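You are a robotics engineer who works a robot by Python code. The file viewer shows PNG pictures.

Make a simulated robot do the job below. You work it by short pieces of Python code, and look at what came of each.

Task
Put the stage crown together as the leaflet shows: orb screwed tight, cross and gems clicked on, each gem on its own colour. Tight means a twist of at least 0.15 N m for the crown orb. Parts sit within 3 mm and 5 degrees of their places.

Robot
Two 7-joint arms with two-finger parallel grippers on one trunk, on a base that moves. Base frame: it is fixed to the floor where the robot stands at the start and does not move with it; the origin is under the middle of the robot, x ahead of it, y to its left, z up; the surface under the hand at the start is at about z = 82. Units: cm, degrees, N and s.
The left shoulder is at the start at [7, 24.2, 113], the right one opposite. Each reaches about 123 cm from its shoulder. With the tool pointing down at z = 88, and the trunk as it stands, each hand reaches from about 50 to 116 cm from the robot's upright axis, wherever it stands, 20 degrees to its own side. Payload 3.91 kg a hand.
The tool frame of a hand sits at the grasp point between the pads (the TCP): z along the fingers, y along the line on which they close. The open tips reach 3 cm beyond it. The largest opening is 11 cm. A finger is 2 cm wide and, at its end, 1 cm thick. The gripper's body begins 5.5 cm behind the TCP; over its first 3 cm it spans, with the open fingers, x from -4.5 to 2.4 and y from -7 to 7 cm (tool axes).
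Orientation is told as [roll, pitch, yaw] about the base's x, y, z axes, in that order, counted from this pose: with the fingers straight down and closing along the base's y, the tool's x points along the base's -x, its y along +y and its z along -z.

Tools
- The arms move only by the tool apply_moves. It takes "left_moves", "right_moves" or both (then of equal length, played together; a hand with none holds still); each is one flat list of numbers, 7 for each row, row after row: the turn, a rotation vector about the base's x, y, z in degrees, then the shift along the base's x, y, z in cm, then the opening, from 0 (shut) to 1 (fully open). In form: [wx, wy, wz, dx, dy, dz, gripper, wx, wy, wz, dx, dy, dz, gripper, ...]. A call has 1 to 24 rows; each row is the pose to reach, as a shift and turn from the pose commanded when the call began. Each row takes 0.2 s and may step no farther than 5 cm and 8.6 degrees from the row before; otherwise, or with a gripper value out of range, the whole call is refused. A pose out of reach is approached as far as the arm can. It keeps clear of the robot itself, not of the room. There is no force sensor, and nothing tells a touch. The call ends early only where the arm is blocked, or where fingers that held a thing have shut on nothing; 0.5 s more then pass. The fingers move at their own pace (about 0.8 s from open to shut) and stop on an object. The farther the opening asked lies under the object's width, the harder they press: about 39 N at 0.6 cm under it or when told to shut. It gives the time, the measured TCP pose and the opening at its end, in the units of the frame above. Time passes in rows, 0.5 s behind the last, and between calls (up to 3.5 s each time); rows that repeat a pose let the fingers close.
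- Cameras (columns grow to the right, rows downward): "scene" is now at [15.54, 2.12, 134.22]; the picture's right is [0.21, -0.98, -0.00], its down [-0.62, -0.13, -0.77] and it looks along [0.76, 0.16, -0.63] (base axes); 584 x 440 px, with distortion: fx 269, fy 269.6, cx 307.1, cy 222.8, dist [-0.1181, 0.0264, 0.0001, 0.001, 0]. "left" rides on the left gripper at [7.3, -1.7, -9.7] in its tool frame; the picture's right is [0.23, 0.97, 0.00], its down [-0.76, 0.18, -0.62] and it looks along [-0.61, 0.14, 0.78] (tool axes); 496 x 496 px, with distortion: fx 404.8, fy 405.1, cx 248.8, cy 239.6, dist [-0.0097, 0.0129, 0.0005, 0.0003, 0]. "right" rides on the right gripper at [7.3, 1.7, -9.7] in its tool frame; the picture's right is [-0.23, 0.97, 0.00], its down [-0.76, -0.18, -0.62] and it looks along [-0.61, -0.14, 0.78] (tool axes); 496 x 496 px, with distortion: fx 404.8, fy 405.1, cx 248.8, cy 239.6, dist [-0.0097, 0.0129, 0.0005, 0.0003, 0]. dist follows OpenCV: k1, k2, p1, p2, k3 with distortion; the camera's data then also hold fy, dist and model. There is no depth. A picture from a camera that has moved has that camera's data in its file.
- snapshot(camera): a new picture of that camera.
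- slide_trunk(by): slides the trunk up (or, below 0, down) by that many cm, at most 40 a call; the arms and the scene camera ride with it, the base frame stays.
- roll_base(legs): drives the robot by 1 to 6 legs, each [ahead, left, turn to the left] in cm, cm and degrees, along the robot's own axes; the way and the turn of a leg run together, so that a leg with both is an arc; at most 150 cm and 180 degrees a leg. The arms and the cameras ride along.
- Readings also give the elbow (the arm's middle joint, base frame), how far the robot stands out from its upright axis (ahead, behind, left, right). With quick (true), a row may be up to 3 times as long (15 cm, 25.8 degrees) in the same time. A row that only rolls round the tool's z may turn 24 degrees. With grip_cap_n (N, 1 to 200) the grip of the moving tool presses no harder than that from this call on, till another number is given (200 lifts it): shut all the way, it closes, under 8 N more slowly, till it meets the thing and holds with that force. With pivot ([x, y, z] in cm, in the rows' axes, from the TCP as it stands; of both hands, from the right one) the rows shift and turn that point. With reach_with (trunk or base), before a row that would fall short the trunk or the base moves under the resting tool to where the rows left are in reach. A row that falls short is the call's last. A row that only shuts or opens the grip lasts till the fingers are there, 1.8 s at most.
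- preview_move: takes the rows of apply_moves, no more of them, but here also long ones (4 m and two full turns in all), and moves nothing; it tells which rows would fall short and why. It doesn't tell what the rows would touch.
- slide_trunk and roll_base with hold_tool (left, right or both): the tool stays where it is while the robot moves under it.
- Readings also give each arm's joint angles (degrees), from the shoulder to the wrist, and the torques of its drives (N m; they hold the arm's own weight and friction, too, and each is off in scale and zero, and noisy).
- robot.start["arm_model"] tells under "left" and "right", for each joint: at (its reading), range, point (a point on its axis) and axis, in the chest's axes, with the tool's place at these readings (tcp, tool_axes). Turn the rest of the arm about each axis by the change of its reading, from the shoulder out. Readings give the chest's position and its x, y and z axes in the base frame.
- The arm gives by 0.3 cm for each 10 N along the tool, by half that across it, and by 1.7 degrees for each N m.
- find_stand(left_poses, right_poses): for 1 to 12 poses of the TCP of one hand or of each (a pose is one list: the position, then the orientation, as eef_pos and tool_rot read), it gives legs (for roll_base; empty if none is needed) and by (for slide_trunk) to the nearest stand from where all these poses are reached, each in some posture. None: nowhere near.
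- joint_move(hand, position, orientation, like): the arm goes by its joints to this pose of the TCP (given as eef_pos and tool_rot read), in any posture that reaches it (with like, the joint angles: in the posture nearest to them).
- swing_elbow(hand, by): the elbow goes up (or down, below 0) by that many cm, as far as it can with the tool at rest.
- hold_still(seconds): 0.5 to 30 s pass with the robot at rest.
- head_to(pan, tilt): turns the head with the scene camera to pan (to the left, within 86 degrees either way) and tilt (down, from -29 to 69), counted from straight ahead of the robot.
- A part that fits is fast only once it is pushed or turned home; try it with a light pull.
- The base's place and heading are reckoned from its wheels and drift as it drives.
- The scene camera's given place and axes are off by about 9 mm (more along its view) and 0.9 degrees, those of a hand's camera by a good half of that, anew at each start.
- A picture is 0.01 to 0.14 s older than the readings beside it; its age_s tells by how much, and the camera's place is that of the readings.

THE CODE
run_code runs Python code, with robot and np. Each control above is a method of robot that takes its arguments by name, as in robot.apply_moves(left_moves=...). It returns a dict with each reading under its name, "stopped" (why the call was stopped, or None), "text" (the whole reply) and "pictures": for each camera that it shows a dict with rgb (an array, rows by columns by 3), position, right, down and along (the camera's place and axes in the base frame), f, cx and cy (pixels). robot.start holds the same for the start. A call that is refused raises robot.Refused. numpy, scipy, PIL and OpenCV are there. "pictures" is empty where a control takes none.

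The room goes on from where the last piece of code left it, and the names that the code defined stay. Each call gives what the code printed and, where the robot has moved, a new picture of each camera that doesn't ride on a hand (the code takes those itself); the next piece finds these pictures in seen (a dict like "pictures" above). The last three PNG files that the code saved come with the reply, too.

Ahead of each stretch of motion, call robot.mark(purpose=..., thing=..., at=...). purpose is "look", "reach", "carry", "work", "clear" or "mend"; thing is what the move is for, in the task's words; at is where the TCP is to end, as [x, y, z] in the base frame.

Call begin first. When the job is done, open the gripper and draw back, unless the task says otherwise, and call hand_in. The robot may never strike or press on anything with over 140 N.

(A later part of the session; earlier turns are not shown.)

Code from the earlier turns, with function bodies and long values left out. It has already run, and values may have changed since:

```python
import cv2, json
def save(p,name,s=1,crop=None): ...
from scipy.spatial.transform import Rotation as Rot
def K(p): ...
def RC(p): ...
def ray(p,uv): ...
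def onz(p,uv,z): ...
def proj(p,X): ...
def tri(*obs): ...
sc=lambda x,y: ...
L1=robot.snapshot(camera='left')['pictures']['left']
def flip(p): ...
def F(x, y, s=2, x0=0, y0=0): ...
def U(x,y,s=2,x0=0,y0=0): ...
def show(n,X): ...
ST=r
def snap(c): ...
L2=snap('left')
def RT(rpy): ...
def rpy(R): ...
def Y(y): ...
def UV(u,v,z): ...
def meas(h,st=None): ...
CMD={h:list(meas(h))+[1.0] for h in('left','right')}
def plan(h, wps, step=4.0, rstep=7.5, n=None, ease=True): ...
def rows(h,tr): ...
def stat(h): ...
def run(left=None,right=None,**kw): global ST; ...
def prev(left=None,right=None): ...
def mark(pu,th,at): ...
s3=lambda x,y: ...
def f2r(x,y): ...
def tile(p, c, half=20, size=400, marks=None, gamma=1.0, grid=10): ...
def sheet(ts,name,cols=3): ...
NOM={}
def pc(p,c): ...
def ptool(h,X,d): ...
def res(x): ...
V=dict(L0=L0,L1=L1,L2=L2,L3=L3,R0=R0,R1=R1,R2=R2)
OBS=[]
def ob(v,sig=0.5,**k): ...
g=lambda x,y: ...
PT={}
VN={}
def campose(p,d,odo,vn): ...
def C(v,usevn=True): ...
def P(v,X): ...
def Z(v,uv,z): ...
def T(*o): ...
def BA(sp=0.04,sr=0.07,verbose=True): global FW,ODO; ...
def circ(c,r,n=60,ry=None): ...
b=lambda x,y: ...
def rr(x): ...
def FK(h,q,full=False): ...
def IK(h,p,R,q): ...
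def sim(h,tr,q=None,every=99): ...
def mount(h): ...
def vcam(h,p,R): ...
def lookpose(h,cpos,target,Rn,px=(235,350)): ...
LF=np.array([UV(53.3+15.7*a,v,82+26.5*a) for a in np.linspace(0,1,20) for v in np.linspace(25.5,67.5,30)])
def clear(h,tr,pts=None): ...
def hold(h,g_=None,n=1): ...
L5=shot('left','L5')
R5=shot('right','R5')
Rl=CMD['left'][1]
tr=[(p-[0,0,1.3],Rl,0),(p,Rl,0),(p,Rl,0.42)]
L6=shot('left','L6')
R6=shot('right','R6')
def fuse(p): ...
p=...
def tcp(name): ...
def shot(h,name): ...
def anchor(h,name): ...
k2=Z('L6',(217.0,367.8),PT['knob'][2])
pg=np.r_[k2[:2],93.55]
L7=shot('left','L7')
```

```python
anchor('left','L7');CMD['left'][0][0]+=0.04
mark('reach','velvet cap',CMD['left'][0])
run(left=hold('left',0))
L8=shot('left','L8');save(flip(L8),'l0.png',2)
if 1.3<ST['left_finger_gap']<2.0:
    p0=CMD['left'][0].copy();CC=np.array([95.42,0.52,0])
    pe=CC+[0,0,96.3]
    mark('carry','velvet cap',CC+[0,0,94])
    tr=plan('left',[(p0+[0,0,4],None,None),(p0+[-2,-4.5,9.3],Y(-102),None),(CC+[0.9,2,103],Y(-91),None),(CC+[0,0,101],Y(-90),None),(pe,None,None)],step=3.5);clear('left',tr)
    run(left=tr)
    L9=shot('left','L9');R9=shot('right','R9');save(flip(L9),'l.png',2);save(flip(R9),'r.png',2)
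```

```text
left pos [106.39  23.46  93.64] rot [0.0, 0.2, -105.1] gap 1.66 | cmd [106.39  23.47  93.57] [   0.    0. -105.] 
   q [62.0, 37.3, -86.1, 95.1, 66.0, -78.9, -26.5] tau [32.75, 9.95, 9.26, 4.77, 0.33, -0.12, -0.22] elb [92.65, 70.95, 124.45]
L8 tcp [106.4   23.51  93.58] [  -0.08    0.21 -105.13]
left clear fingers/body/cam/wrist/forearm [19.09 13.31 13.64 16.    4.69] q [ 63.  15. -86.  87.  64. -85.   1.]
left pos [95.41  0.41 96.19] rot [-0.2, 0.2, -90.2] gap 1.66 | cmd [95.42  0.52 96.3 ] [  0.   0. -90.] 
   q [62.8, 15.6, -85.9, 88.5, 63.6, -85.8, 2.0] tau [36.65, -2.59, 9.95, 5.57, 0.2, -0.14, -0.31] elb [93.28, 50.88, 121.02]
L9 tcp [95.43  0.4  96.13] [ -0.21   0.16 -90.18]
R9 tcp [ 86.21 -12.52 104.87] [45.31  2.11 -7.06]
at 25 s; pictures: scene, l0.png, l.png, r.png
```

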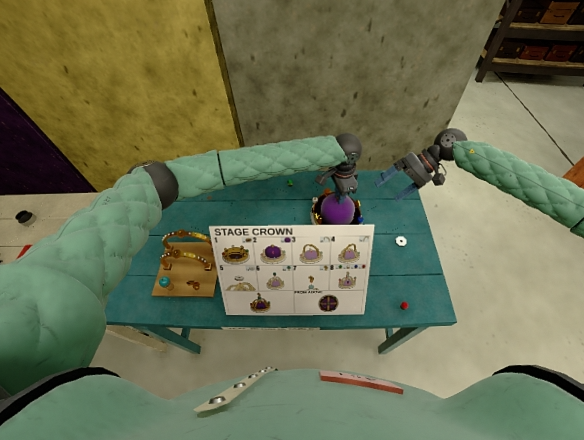

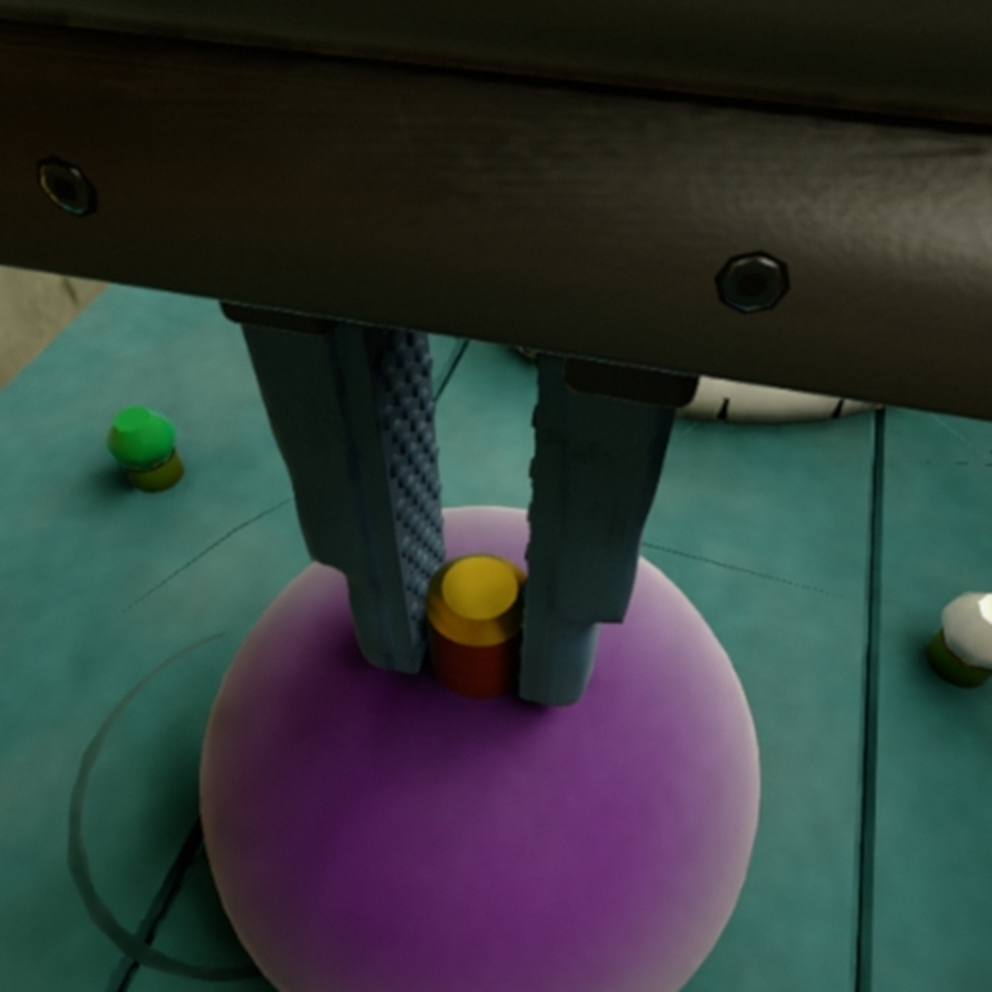

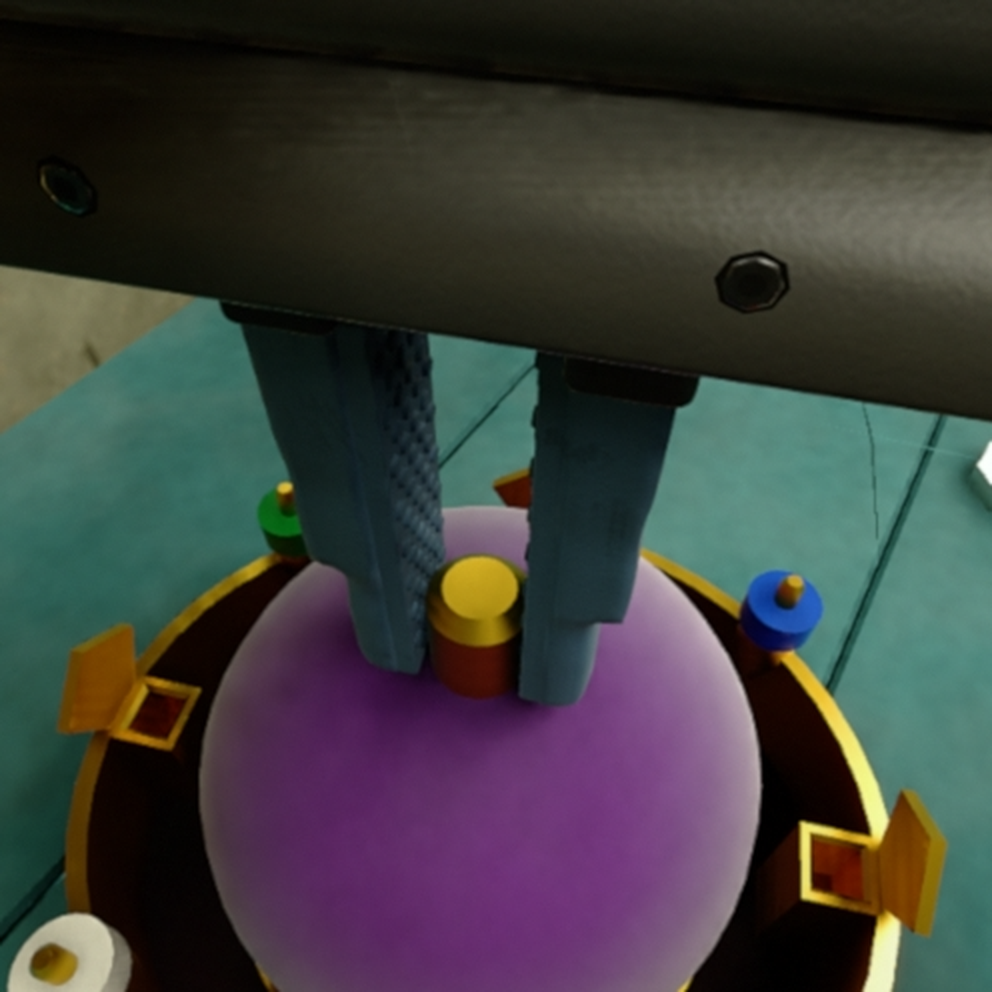

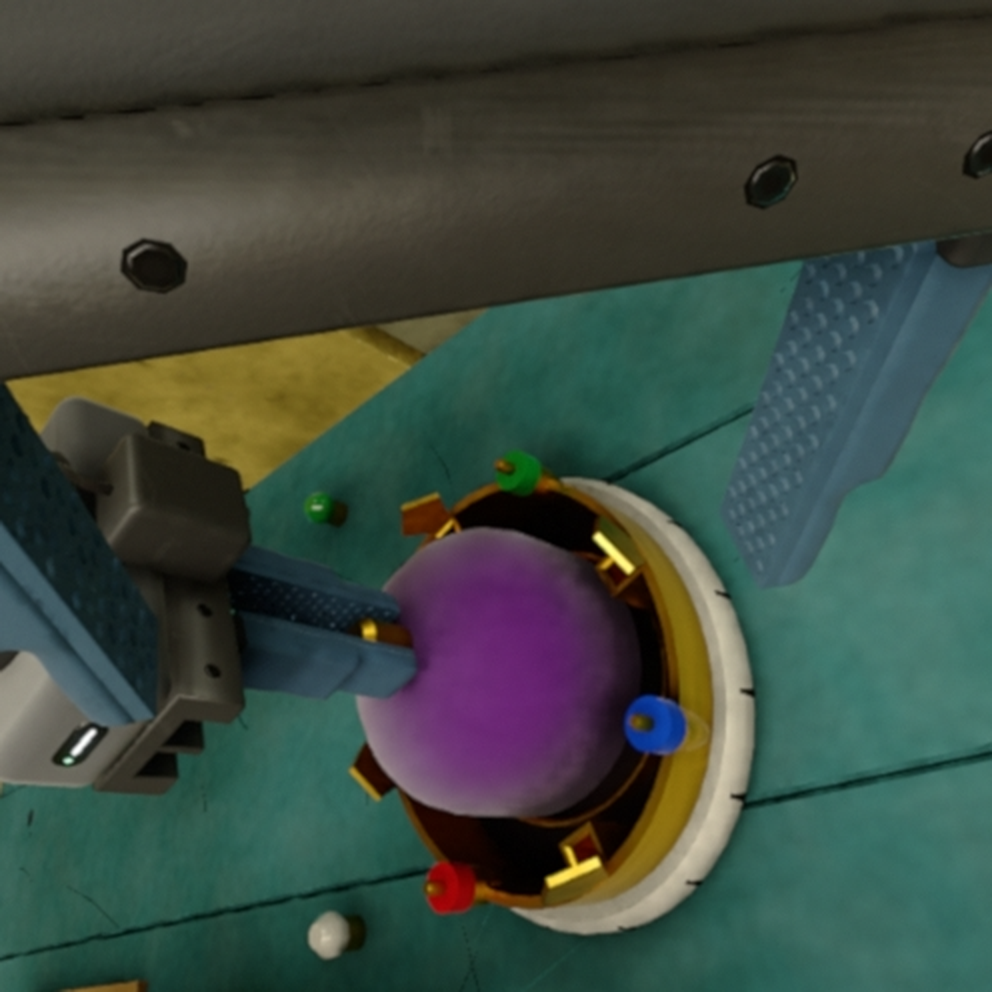

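```python
def rect(c,a,b,yaw=0):
    Q=Rot.from_euler('z',yaw,degrees=True).as_matrix();return np.array(c)+np.array([[a,b,0],[-a,b,0],[-a,-b,0],[a,-b,0],[a,b,0]])@Q.T
def tp(v,n,half=25,extra=[],size=400,gamma=0.85):
    X=PT[n] if isinstance(n,str) else np.array(n);c=P(v,X)[0];print(v,n,c);return tile(V[v],np.round(c),half,size,[c]+[P(v,e) for e in extra],gamma=gamma)
sheet([tp('L9','s1'),tp('L9','s3'),tp('L9','bset'),tp('L9','gset'),tp('L9','wset',30),tile(L9,(238,300),30),tp('R9','bset',20),tp('R9','rset',20),tp('R9','gset',20)],'a.png')
```

```text
L9 s1 [ 80.29 353.2 ]
L9 s3 [419.8  431.17]
L9 bset [391.16 300.85]
L9 gset [147.66 252.87]
L9 wset [ 32.61 481.92]
R9 bset [324.63 361.62]
R9 rset [221.82 443.96]
R9 gset [256.41 235.04]
at 25 s; pictures: a.png
```

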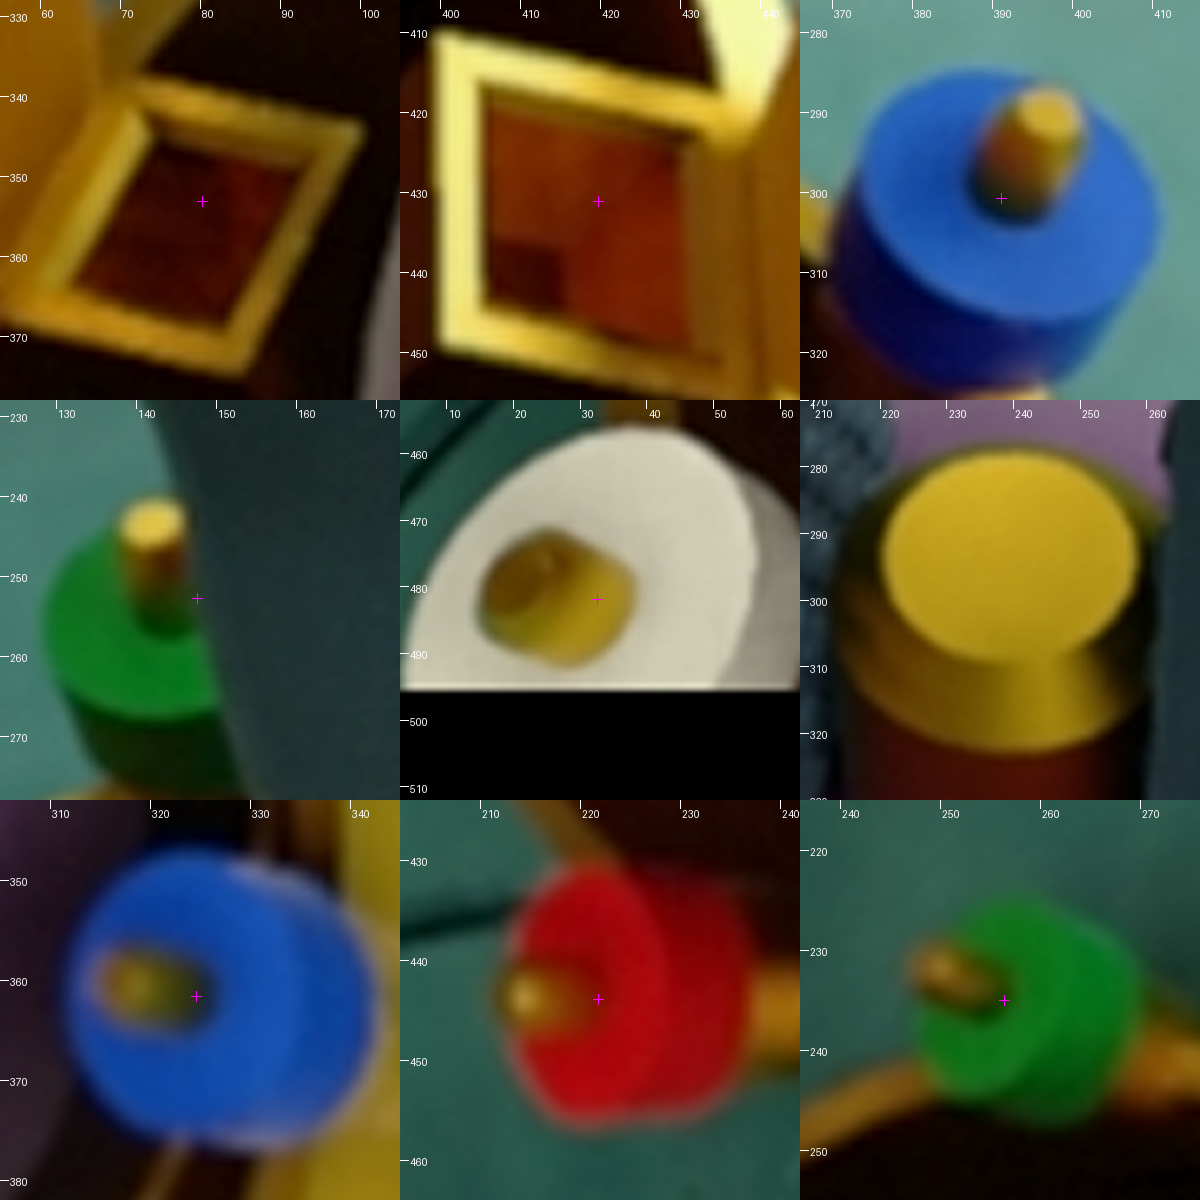

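```python
ob('L9',0.7,s1=(77.9,355.4),s3=(418.7,433.4),bset=(392.4,300.0),gset=(144.3,253.9),wset=(29.0,482.8))
ob('R9',bset=(323.2,361.2),rset=(220.5,443.6),gset=(255.5,234.8))
def band(p,sfx=''):
    s1,s2,s3,s4,w,b_,g_,r_=[p[n+sfx] for n in('s1','s2','s3','s4','wset','bset','gset','rset')]
    e=(s1-s3)/np.linalg.norm(s1-s3);f=np.array([-e[1],e[0],0])
    return np.r_[s1+s3-s2-s4,(s1+s3-w-b_)[:2],w+b_-g_-r_,s1[2]-s3[2],s2[2]-s4[2],w[2]-b_[2],g_[2]-r_[2],(s4-s2)@e,(w-r_)@f,(w-g_)@e]/0.02
EXTRA=[band]
BA(0.05,0.08,verbose=['s1','s2','s3','s4','wset','bset','gset','rset','knob','wtop','gtop'])
t,R=tcp('L9');print(t,rpy(R),VN['L9'])
zk=t[2]-(93.58-PT['knob'][2])
kk=Z('L9',(238.7,299.3),zk);print(kk,R.T@(kk-t),(PT['s1']+PT['s3'])/2)
for uv in[(100.5,343.2),(85.5,375.2),(54.3,367.5),(71,336.8),(399.0,409.5),(400.0,449.7),(436.7,418)]:print(Z('L9',uv,PT['s1'][2]))
for uv in[(93,349.5),(82.7,368.6),(63.5,364.3),(74.7,345.3),(405.5,419),(405.5,444.3),(431.5,449.8),(430,424.5)]:print('in',Z('L9',uv,PT['s1'][2]-.25))
```

```text
knob [105.39  22.45  92.  ] +- [0.04 0.05 0.08]
wset [102.22   6.48  88.15] +- [0.04 0.04 0.06]
rset [88.66  6.34 88.16] +- [0.04 0.04 0.06]
s1 [103.93   0.63  86.45] +- [0.05 0.04 0.06]
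s3 [87.08  0.47 86.45] +- [0.04 0.04 0.06]
gset [102.34  -5.24  88.14] +- [0.05 0.04 0.06]
s2 [95.57 -6.6  86.45] +- [0.04 0.05 0.07]
s4 [95.43  7.71 86.45] +- [0.04 0.05 0.07]
bset [88.79 -5.37 88.15] +- [0.04 0.04 0.06]
wtop [92.37 19.55 84.76] +- [0.05 0.05 0.08]
gtop [117.63  11.54  84.69] +- [0.07 0.08 0.11]
DC [-0.27 -0.02  0.13 -0.76  0.25 -0.53 -0.64 -0.24 -0.62  0.25  0.27  0.4 ] 
sd [0.02 0.02 0.06 0.09 0.08 0.07 0.03 0.03 0.06 0.09 0.1  0.09] [0.97 0.07] [0.54 0.35 0.12] chi2 77.81469773464491 dof 124
  big R1 s3 [0.19 1.96]
[95.39  0.35 96.14] [ -0.23   0.1  -90.18] [-0.03 -0.04  0.01 -0.05  0.02  0.  ]
[95.4   0.5  94.56] [0.15 0.01 1.58] [95.5   0.55 86.45]
[103.1   -0.26  86.45]
[103.03   1.51  86.45]
[104.73   1.52  86.45]
[104.77  -0.23  86.45]
[87.94 -0.42 86.45]
[87.89  1.37 86.45]
[86.23 -0.43 86.45]
in [103.44   0.07  86.2 ]
in [103.45   1.15  86.2 ]
in [104.51   1.17  86.2 ]
in [104.48   0.08  86.2 ]
in [87.57 -0.14 86.2 ]
in [87.58  1.   86.2 ]
in [86.45  0.96 86.2 ]
in [86.46 -0.16 86.2 ]
at 25 s; pictures: none, as the robot has not moved
```

```python
anchor('left','L9')
pe=CMD['left'][0]+[0.11,0.07,0];pe[2]=93.85
mark('carry','velvet cap',pe)
run(left=plan('left',[(pe+[0,0,1.4],None,None),(pe,None,None)],step=0.8))
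L10=shot('left','L10');R10=shot('right','R10');save(flip(L10),'l.png',2);tile(R10,(280,350),110,1000,gamma=.7).save('r.png')
```

```text
left pos [95.63  0.53 93.97] rot [-0.3, 0.2, -90.2] gap 1.66 | cmd [95.5   0.42 93.85] [  0.   0. -90.] 
   q [61.6, 15.4, -86.3, 86.9, 62.7, -84.4, 1.0] tau [36.9, -1.54, 9.88, 5.53, 0.07, -0.26, -0.22] elb [92.5, 50.79, 120.29]
L10 tcp [95.58  0.56 93.89] [ -0.35   0.24 -90.24]
R10 tcp [ 86.21 -12.53 104.85] [45.31  2.12 -7.06]
at 26 s; pictures: scene, l.png, r.png
```

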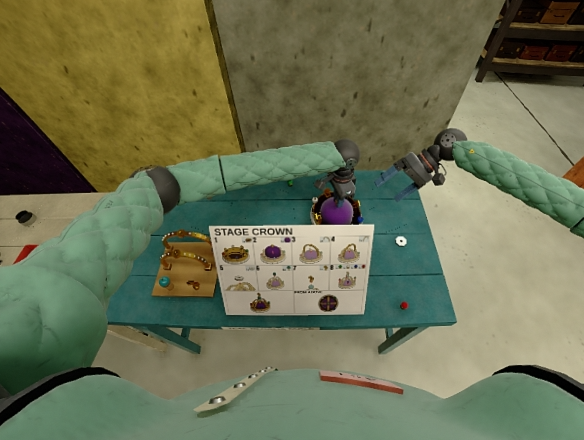

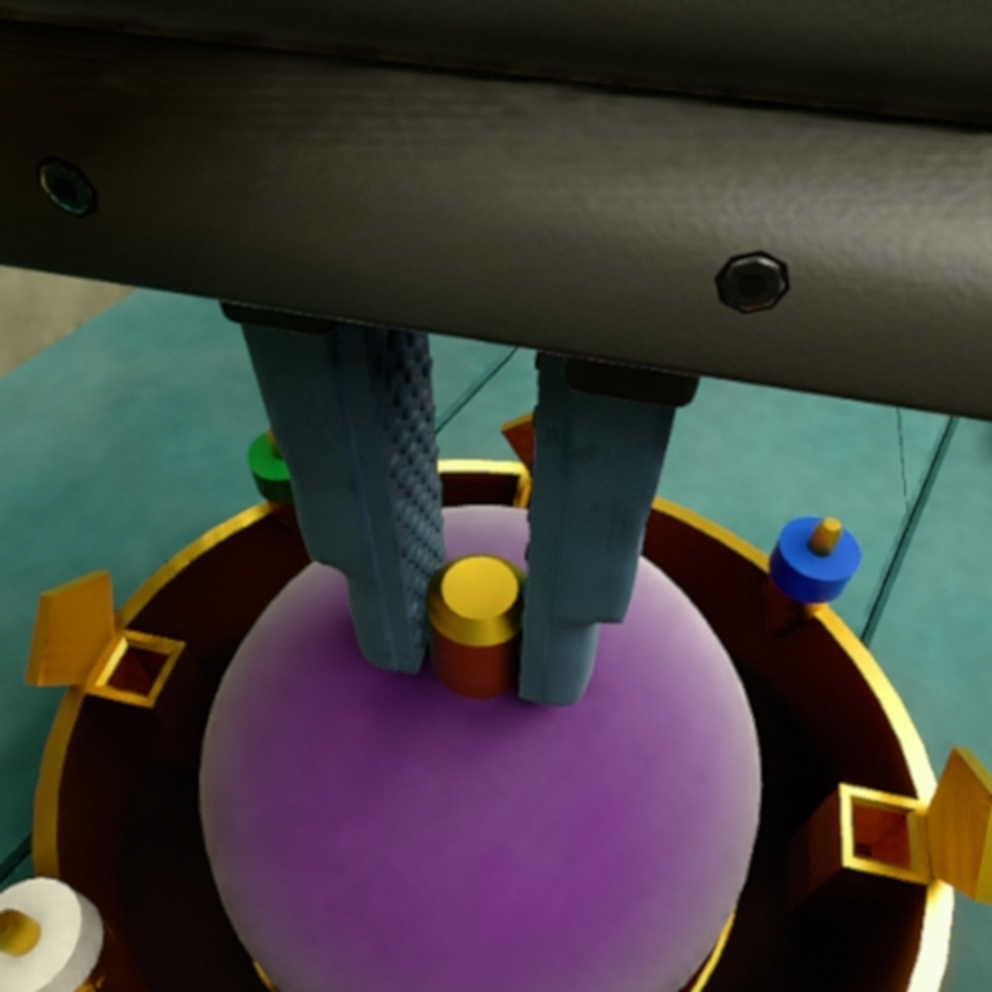

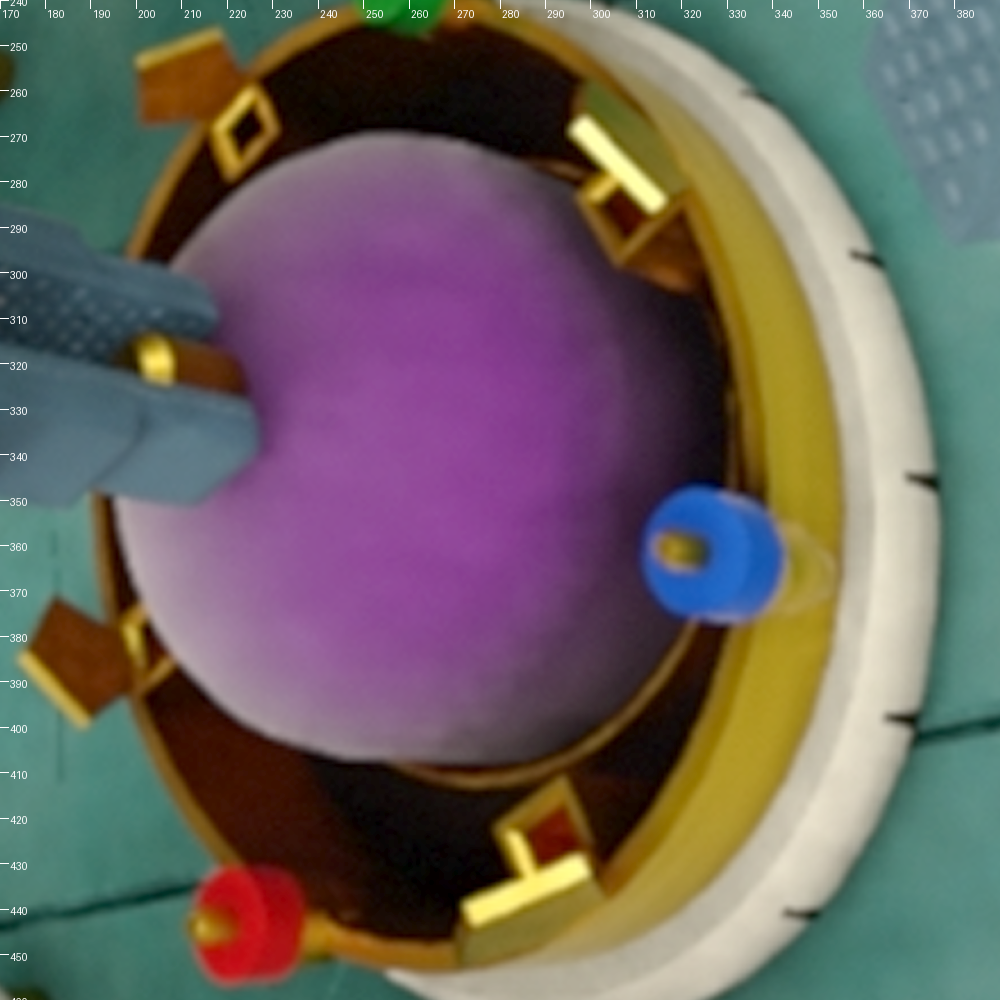

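```python
def clear(h,tr,pts=None):
    pts=LF if pts is None else pts; q=ST[h+'_joint angles'];m=np.full(6,99.)
    def box(X,lo,hi): return np.linalg.norm(np.maximum(0,np.maximum(np.array(lo)-X,X-np.array(hi))),axis=1).min()
    def seg(a,b_,r0,r1):
        t=np.clip((pts-a)@(b_-a)/((b_-a)@(b_-a)),0,1);return (np.linalg.norm(pts-a-t[:,None]*(b_-a),axis=1)-(r0+(r1-r0)*t)).min()
    for p,R,g_ in tr:
        q,e=IK(h,p,R,q);J=FK(h,q,True)[2];X=(pts-p)@R;w=g_*5.5+1.6
        m=np.minimum(m,[box(X,[-1.2,-w,-5.5],[1.2,w,3]),box(X,[-4.5,-7.2,-14],[2.5,7.2,-5.5]),np.linalg.norm(X-NOM[h][0]-[1,0,-1.3],axis=1).min()-3,np.linalg.norm(X-[0,0,-19],axis=1).min()-6,seg(J[3],J[5],9,6),seg(J[2],J[3],11,9)])
    print(h,'clear fingers/body/cam/wrist/fore/upper',m,'q',q.round(0));return m
p=CMD['left'][0]-[0,0,0.35];mark('work','velvet cap',p)
run(left=[(p,CMD['left'][1],0)])
mark('clear','velvet cap',p+[0,0,5])
run(left=hold('left',0.45))
tr=plan('left',[(p+[0,0,5],None,None),(UV(89,50,108),Y(-100),0.55),(UV(86,76,112),Y(-120),0.65),(UV(79,91,111),Y(-133),0.7)]);m=clear('left',tr)
print(P(vcam('left',*tr[-1][:2]),[[94.3,61.7,83],[89.5,48.2,83],[92,55,93],[99.7,53.2,94],[87,61,88],[83.7,53,85]]))
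mark('reach','low arch',tr[-1][0])
if m.min()>2: 
    run(left=tr)
    L11=shot('left','L11');R11=shot('right','R11');save(flip(L11),'l.png',2);tile(R11,(280,350),110,1000,gamma=.7).save('r.png')
```

```text
left pos [95.64  0.53 93.96] rot [-0.3, 0.2, -90.2] gap 1.66 | cmd [95.5   0.42 93.5 ] [  0.   0. -90.] 
   q [61.9, 15.3, -86.9, 86.5, 63.1, -83.9, 1.0] tau [31.51, 0.23, 6.28, 2.67, -0.47, 0.48, -0.35] elb [92.68, 50.59, 120.64]
left pos [95.55  0.39 93.67] rot [0.1, -0.1, -90.2] gap 4.95 | cmd [95.5   0.42 93.5 ] [  0.   0. -90.] 
   q [61.8, 15.4, -87.2, 86.6, 62.5, -83.5, 1.2] tau [35.47, -2.42, 9.22, 5.36, 0.23, -0.11, -0.23] elb [92.7, 50.47, 120.39]
left clear fingers/body/cam/wrist/fore/upper [13.51 13.23 13.82 15.96  4.63  7.49] q [ 67.  77. -82. 116.  79. -79. -75.]
[[352.91 427.07]
 [310.06 294.81]
 [348.31 299.58]
 [254.97 316.83]
 [426.59 358.71]
 [383.95 294.88]]
left pos [104.93  60.24 111.11] rot [-0.1, 0.1, -133.0] gap 7.68 | cmd [104.56  60.07 111.  ] [   0.    0. -133.] 
   q [65.9, 77.5, -79.8, 116.6, 78.9, -80.2, -74.2] tau [19.5, 20.44, 10.11, 1.55, 0.11, -0.19, -0.15] elb [75.53, 100.52, 139.3]
L11 tcp [104.92  60.19 111.04] [  -0.05    0.1  -133.04]
R11 tcp [ 86.2  -12.41 104.88] [45.19  1.99 -7.01]
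at 32 s; pictures: scene, l.png, r.png
```

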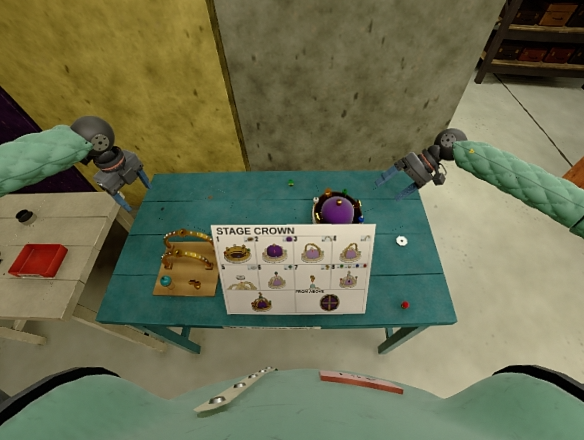

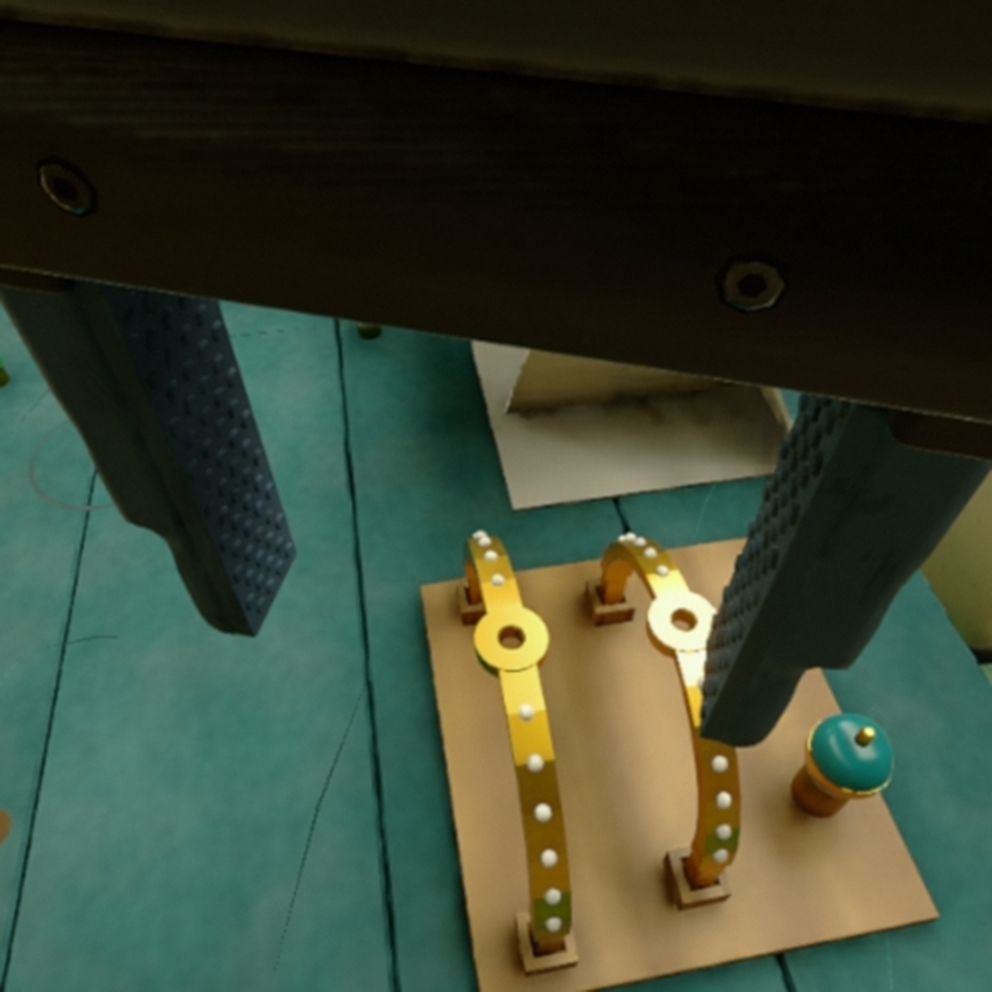

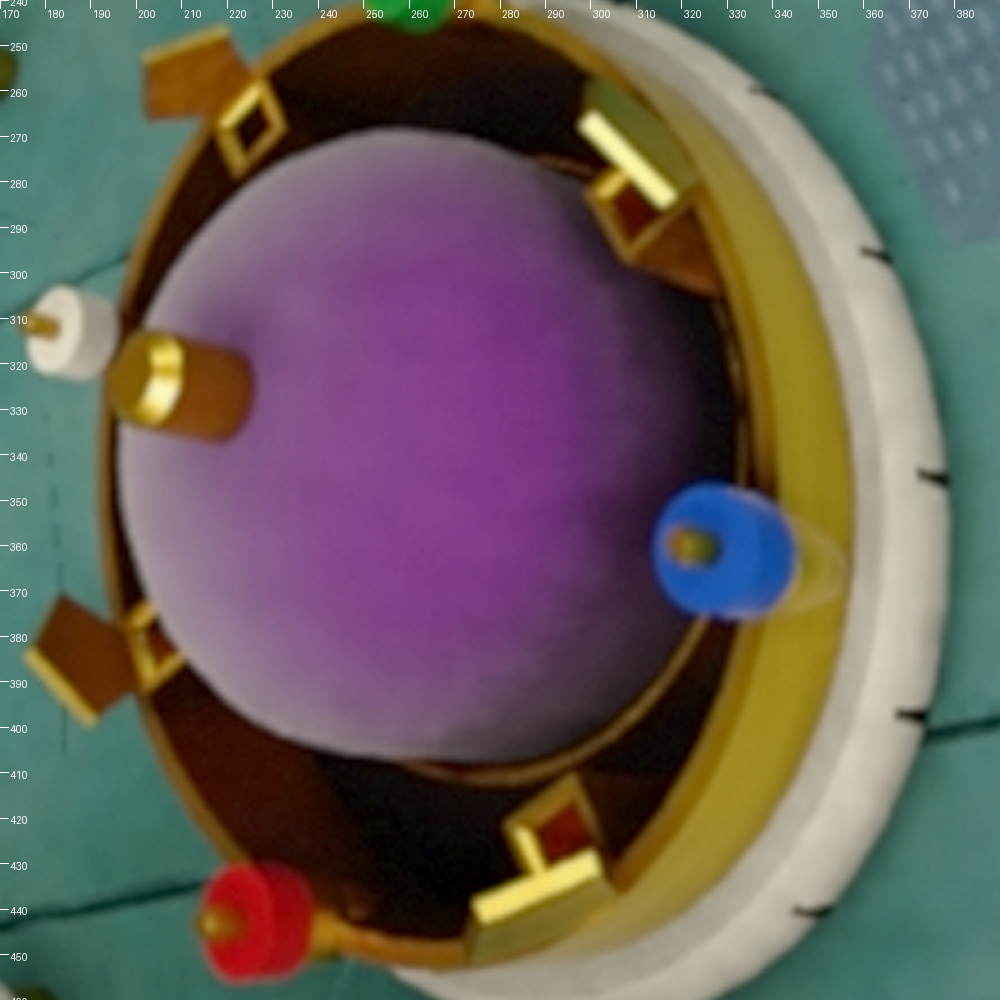

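```python
def track(a,b_,c,half=12,srch=8):
    A=flip(V[a]).astype(np.float32);B=flip(V[b_]).astype(np.float32)
    t=cv2.getRectSubPix(A,(2*half+1,)*2,(float(c[0]),float(c[1])));w=cv2.getRectSubPix(B,(2*(half+srch)+1,)*2,(float(c[0]),float(c[1])))
    m=cv2.matchTemplate(w,t,cv2.TM_CCOEFF_NORMED);y,x=np.unravel_index(m.argmax(),m.shape);x=np.clip(x,1,2*srch-1);y=np.clip(y,1,2*srch-1)
    dx=(m[y,x-1]-m[y,x+1])/(2*(m[y,x-1]-2*m[y,x]+m[y,x+1]));dy=(m[y-1,x]-m[y+1,x])/(2*(m[y-1,x]-2*m[y,x]+m[y+1,x]))
    return np.array([x+dx-srch,y+dy-srch]),m.max()
for n,c in dict(g=(160,254),w=(165,467),b=(324,362),r=(221,444),gs=(256,236),ws=(181,314)).items(): print(n,[track('R4',v,c) for v in('R9','R10','R11')])
tile(L11,(300,320),75,1200).save('a.png');tile(L11,(320,420),75,1200).save('b.png')
sheet([tile(L2,(175,465),30,600),tile(L2,(235,475),30,600),tile(L1,(175,265),30,600),tile(L1,(205,295),30,600)],'c.png',2)
```

```text
g [(array([ 0.23, -0.57]), np.float32(0.9417827)), (array([ 0.56, -0.58]), np.float32(0.83941686)), (array([ 0.73, -1.03]), np.float32(0.98069465))]
w [(array([ 0.5 , -0.35]), np.float32(0.9852727)), (array([ 0.22, -0.25]), np.float32(0.99405926)), (array([ 1.38, -0.48]), np.float32(0.98362565))]
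b [(array([ 0.99, -0.74]), np.float32(0.9632329)), (array([ 0.8 , -0.49]), np.float32(0.9469945)), (array([ 3.1 , -1.37]), np.float32(0.96009666))]
r [(array([ 0.43, -0.22]), np.float32(0.97886676)), (array([ 0.18, -0.22]), np.float32(0.98728293)), (array([ 1.92, -0.79]), np.float32(0.9875655))]
gs [(array([ 0.59, -0.97]), np.float32(0.9231887)), (array([ 0.49, -0.82]), np.float32(0.9169314)), (array([ 1.99, -1.61]), np.float32(0.9677022))]
ws [(array([1.08, 4.95]), np.float32(0.40095046)), (array([  2.2 , -12.69]), np.float32(0.22124708)), (array([ 1.06, -1.12]), np.float32(0.95498526))]
at 32 s; pictures: a.png, b.png, c.png
```

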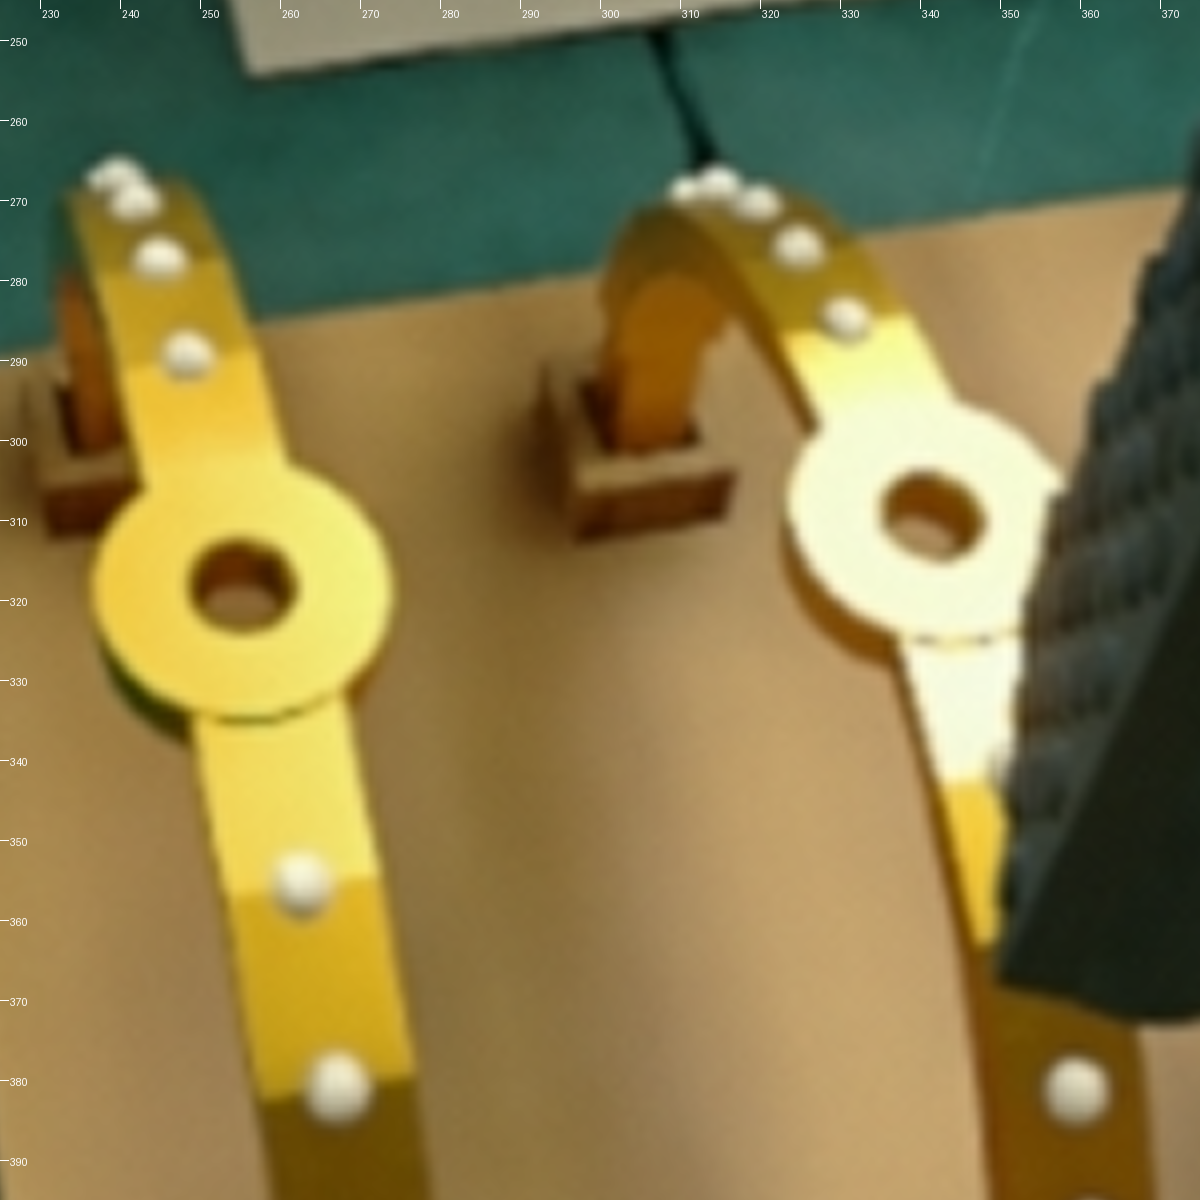

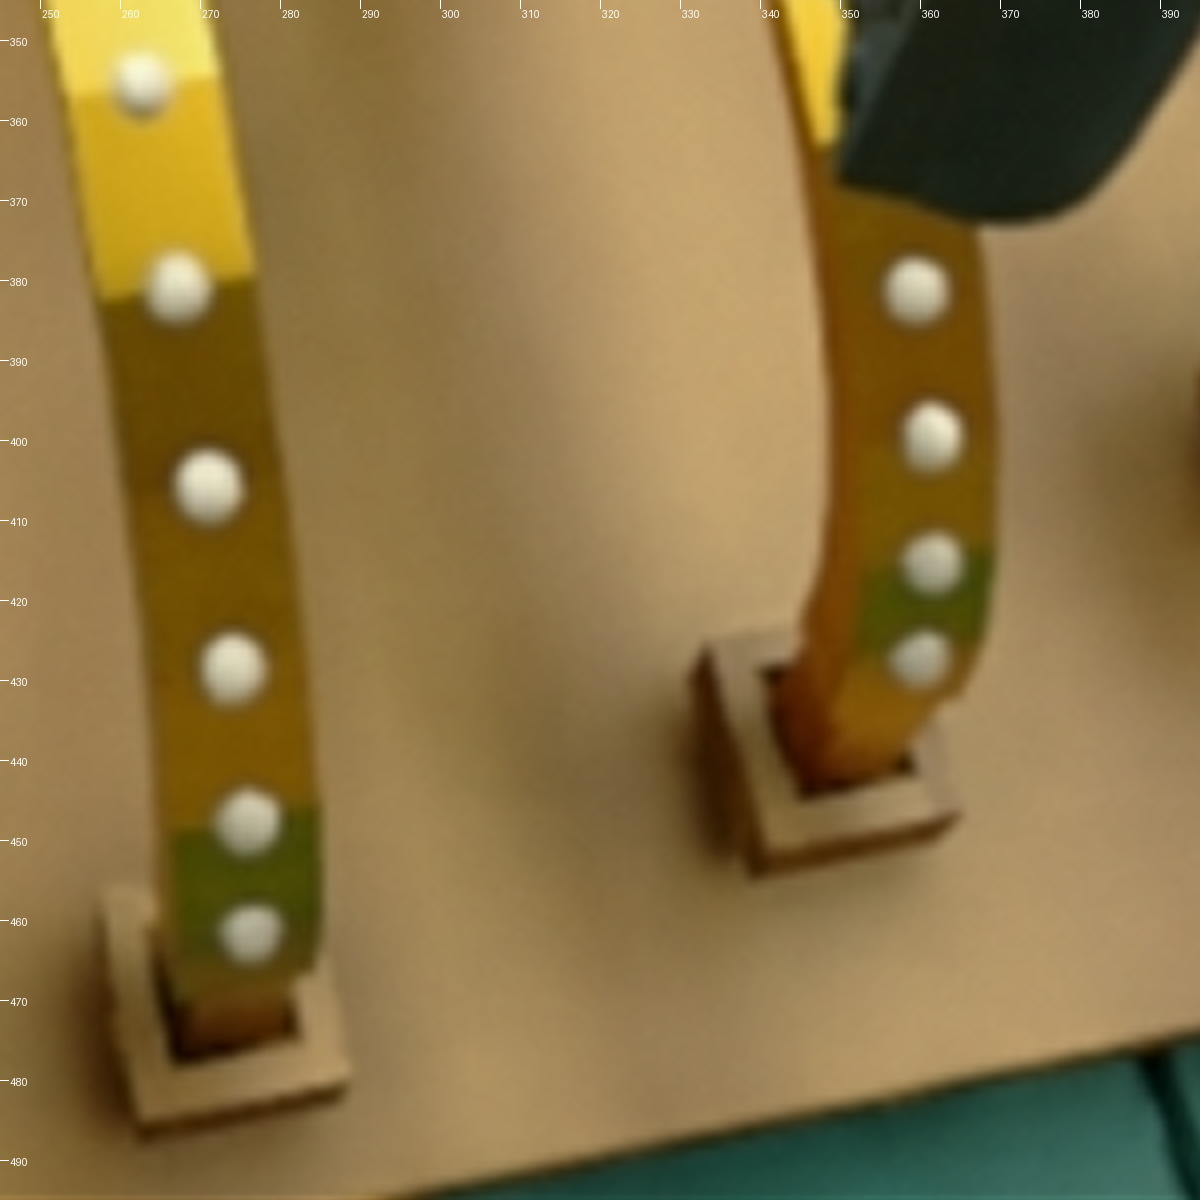

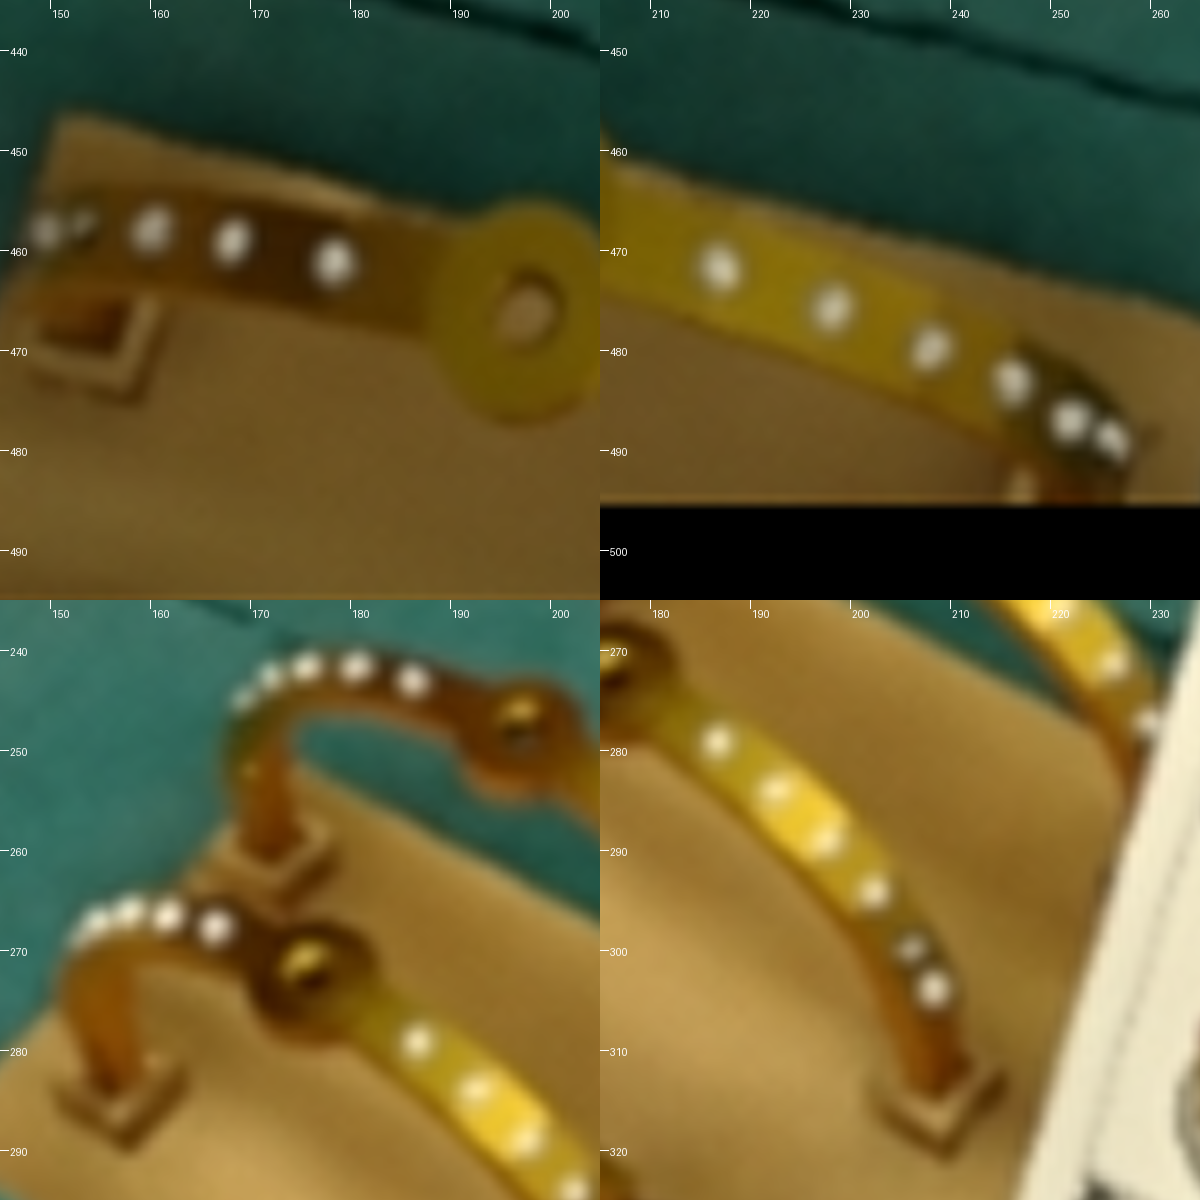

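```python
ob('L11',hub1=(341.5,309.4),hub2=(255.3,318.3),aR1=(330.6,284.7),aR2=(324.7,275.8),aR3=(319.5,270.1),aR4=(314.7,268.0),aL3=(359.5,381.2),aL4=(361.5,399.5),aL5=(361.6,415.2),aL6=(359.9,427.5),
 bR1=(248.2,289.4),bR2=(244.8,277.2),bR3=(241.9,270.0),bL1=(262.6,355.5),bL2=(267.2,380.8),bL3=(271.1,405.7),bL4=(274.1,428.5),bL5=(276.0,447.7),bL6=(276.4,461.6))
ob('L2',bL1=(178.4,461.0),bL2=(168.3,459.1),bL3=(160.1,458.0),bL4=(153.3,457.8),bL5=(149.5,458.0),bR1=(217.0,471.8),bR2=(228.3,475.8),bR3=(238.2,479.8),bR4=(246.3,483.2),bR5=(252.1,486.9),bR6=(256.1,488.9))
ob('L1',bL1=(186.2,243.0),bL2=(180.6,241.6),bL3=(175.6,241.6),bL4=(172.1,242.6),bL5=(169.4,244.9),aL1=(166.5,267.7),aL2=(161.8,266.6),aL3=(158.0,266.2),aL4=(154.8,267.0),aR1=(186.7,279.2),aR2=(192.6,284.0),aR3=(197.6,289.0),aR4=(202.4,294.1),aR5=(206.2,299.8),aR6=(208.4,303.9),hub1=(176.1,272.2),bR4=(226.2,271.1),bR5=(229.8,277.2))
ob('L1',0.8,bdFL=(116.8,310.3));ob('L11',0.8,bdFL=(469.5,457.5))
BA(0.05,0.08,verbose=[n for n in {o[1] for o in OBS} if n[:2] in('aL','aR','bL','bR','hu','bd')])
for z in(83.3,83.6):
  print([Z('L11',uv,z) for uv in[(333.6,425.3),(340.3,451.7),(365.5,446.6),(297.3,506.7-200),(317,303.6),(293.3,290.5),(257.7,456.5),(262.3,485.7),(289,480.7),(230.8,306.2)]])
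for a in 'ab':
    X=np.array([PT[n] for n in PT if n[:2] in(a+'L',a+'R')]);u_,s__,vt=np.linalg.svd(X-X.mean(0));n_=vt[2]*np.sign(vt[2][0]);print(a,n_,np.degrees(np.arctan2(n_[1],n_[0])),np.degrees(n_[2]),s__)
```

```text
hub2 [99.97 53.28 93.66] +- [0.07 0.08 0.16]
hub1 [93.39 55.63 93.03] +- [0.09 0.07 0.15]
aR1 [92.5  53.11 92.67] +- [0.09 0.08 0.15]
aR2 [92.04 51.79 92.08] +- [0.09 0.08 0.15]
aR3 [91.63 50.65 91.32] +- [0.09 0.08 0.15]
aR4 [91.3  49.66 90.3 ] +- [0.09 0.08 0.15]
aL3 [95.14 60.57 91.25] +- [0.09 0.07 0.17]
aL4 [95.47 61.56 90.26] +- [0.09 0.07 0.18]
bR1 [99.  50.5 93.3] +- [0.06 0.07 0.16]
bR2 [98.43 48.91 92.72] +- [0.06 0.08 0.16]
bR3 [97.94 47.52 91.81] +- [0.07 0.08 0.16]
bL1 [100.97  56.08  93.39] +- [0.06 0.06 0.15]
bL2 [101.51  57.65  92.78] +- [0.06 0.06 0.16]
bL3 [101.99  59.04  91.88] +- [0.06 0.06 0.17]
bL4 [102.4   60.22  90.79] +- [0.06 0.06 0.18]
bL5 [102.71  61.11  89.44] +- [0.07 0.06 0.19]
bR4 [97.5  46.38 91.05] +- [0.11 0.08 0.28]
bR5 [97.17 45.54 89.63] +- [0.11 0.08 0.29]
bdFL [87.42 68.72 82.75] +- [0.14 0.1  0.25]
DC [-0.27 -0.02  0.14 -0.78  0.24 -0.5  -0.64 -0.24 -0.61  0.24  0.27  0.4 ] 
sd [0.02 0.02 0.06 0.08 0.07 0.07 0.03 0.03 0.06 0.09 0.1  0.08] [0.97 0.07] [0.54 0.28 0.15] chi2 82.20385852620453 dof 154
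  big R1 s3 [0.15 1.96]
[array([96.15, 60.95, 83.3 ]), array([96.97, 62.97, 83.3 ]), array([94.83, 63.71, 83.3 ]), array([92.06, 49.11, 83.3 ]), array([89.98, 49.83, 83.3 ]), array([91.27, 47.13, 83.3 ]), array([103.31,  59.84,  83.3 ]), array([104.09,  61.9 ,  83.3 ]), array([102.  ,  62.67,  83.3 ]), array([98.29, 45.54, 83.3 ])]
[array([96.25, 60.99, 83.6 ]), array([97.06, 63.  , 83.6 ]), array([94.94, 63.74, 83.6 ]), array([92.19, 49.25, 83.6 ]), array([90.13, 49.96, 83.6 ]), array([91.41, 47.29, 83.6 ]), array([103.35,  59.89,  83.6 ]), array([104.12,  61.94,  83.6 ]), array([102.05,  62.7 ,  83.6 ]), array([98.37, 45.71, 83.6 ])]
a [ 0.94 -0.33  0.  ] -19.3714951724531 0.11112287118738268 [12.29  2.05  0.01]
b [ 0.94 -0.33 -0.01] -19.491979496084344 -0.8339987685435368 [19.48  4.28  0.04]
at 32 s; pictures: none, as the robot has not moved
```

```python
for z in(85,84.5,84):print(Z('L9',(415.5,437.3),z))
anchor('left','L11')
pg=PT['hub1']+[0,0,1.85]
tr=plan('left',[(pg+[0,0,5],Y(-109.4),0.42)]);m=clear('left',tr+[(pg,tr[-1][1],.42)])
mark('reach','low arch',pg)
if m.min()>2:
    run(left=tr);L12=shot('left','L12');save(flip(L12),'l.png',2)
def blob(v,c,r=7):
    img=flip(V[v]).astype(np.float32)
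    for it in range(3):
        w=cv2.getRectSubPix(img,(2*r+1,)*2,(float(c[0]),float(c[1])))[:,:,2];yy,xx=np.mgrid[-r:r+1,-r:r+1];m=xx**2+yy**2<=r*r
        lo,hi=np.percentile(w[m],15),np.percentile(w[m],98);a=np.clip((w-lo)/(hi-lo)*4-0.9,0,1)*m
        c=np.array(c)+[(a*xx).sum()/a.sum(),(a*yy).sum()/a.sum()]
    return c
ns=[n for n in PT if n[:2] in('aL','aR','bL','bR','hu')]
tile(L12,(248,330),165,1320,list(P('L12',[PT[n] for n in ns])),grid=20).save('a.png');print({n:P('L12',PT[n])[0].round(1).tolist() for n in ns})
```

```text
[86.74  0.16 85.  ]
[86.58 -0.02 84.5 ]
[86.41 -0.19 84.  ]
left clear fingers/body/cam/wrist/fore/upper [14.47 11.16 20.97 10.58 10.57 44.43] q [ 53.  73. -88. 121.  63. -69. -37.]
left pos [92.95 55.63 99.72] rot [-0.2, 0.1, -109.7] gap 4.67 | cmd [93.39 55.63 99.88] [   0.     0.  -109.4] 
   q [56.6, 75.6, -86.5, 125.9, 65.3, -72.0, -36.4] tau [16.73, 24.07, 7.64, 4.13, 0.14, -0.09, -0.21] elb [75.29, 99.82, 135.78]
L12 tcp [92.87 55.64 99.74] [  -0.27    0.12 -109.73]
{'hub2': [74.8, 321.5], 'hub1': [228.6, 363.4], 'aR1': [243.5, 314.7], 'aR2': [249.9, 297.6], 'aR3': [254.9, 287.0], 'aR4': [258.2, 282.5], 'aL3': [194.4, 509.1], 'aL4': [188.8, 543.8], 'bR1': [106.3, 273.8], 'bR2': [123.6, 255.6], 'bR3': [138.1, 246.0], 'bL1': [40.1, 388.3], 'bL2': [22.9, 435.6], 'bL3': [10.9, 482.3], 'bL4': [4.4, 524.1], 'bL5': [5.4, 556.4], 'bR4': [149.2, 239.2], 'bR5': [159.1, 243.8]}
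at 34 s; pictures: scene, l.png, a.png
```

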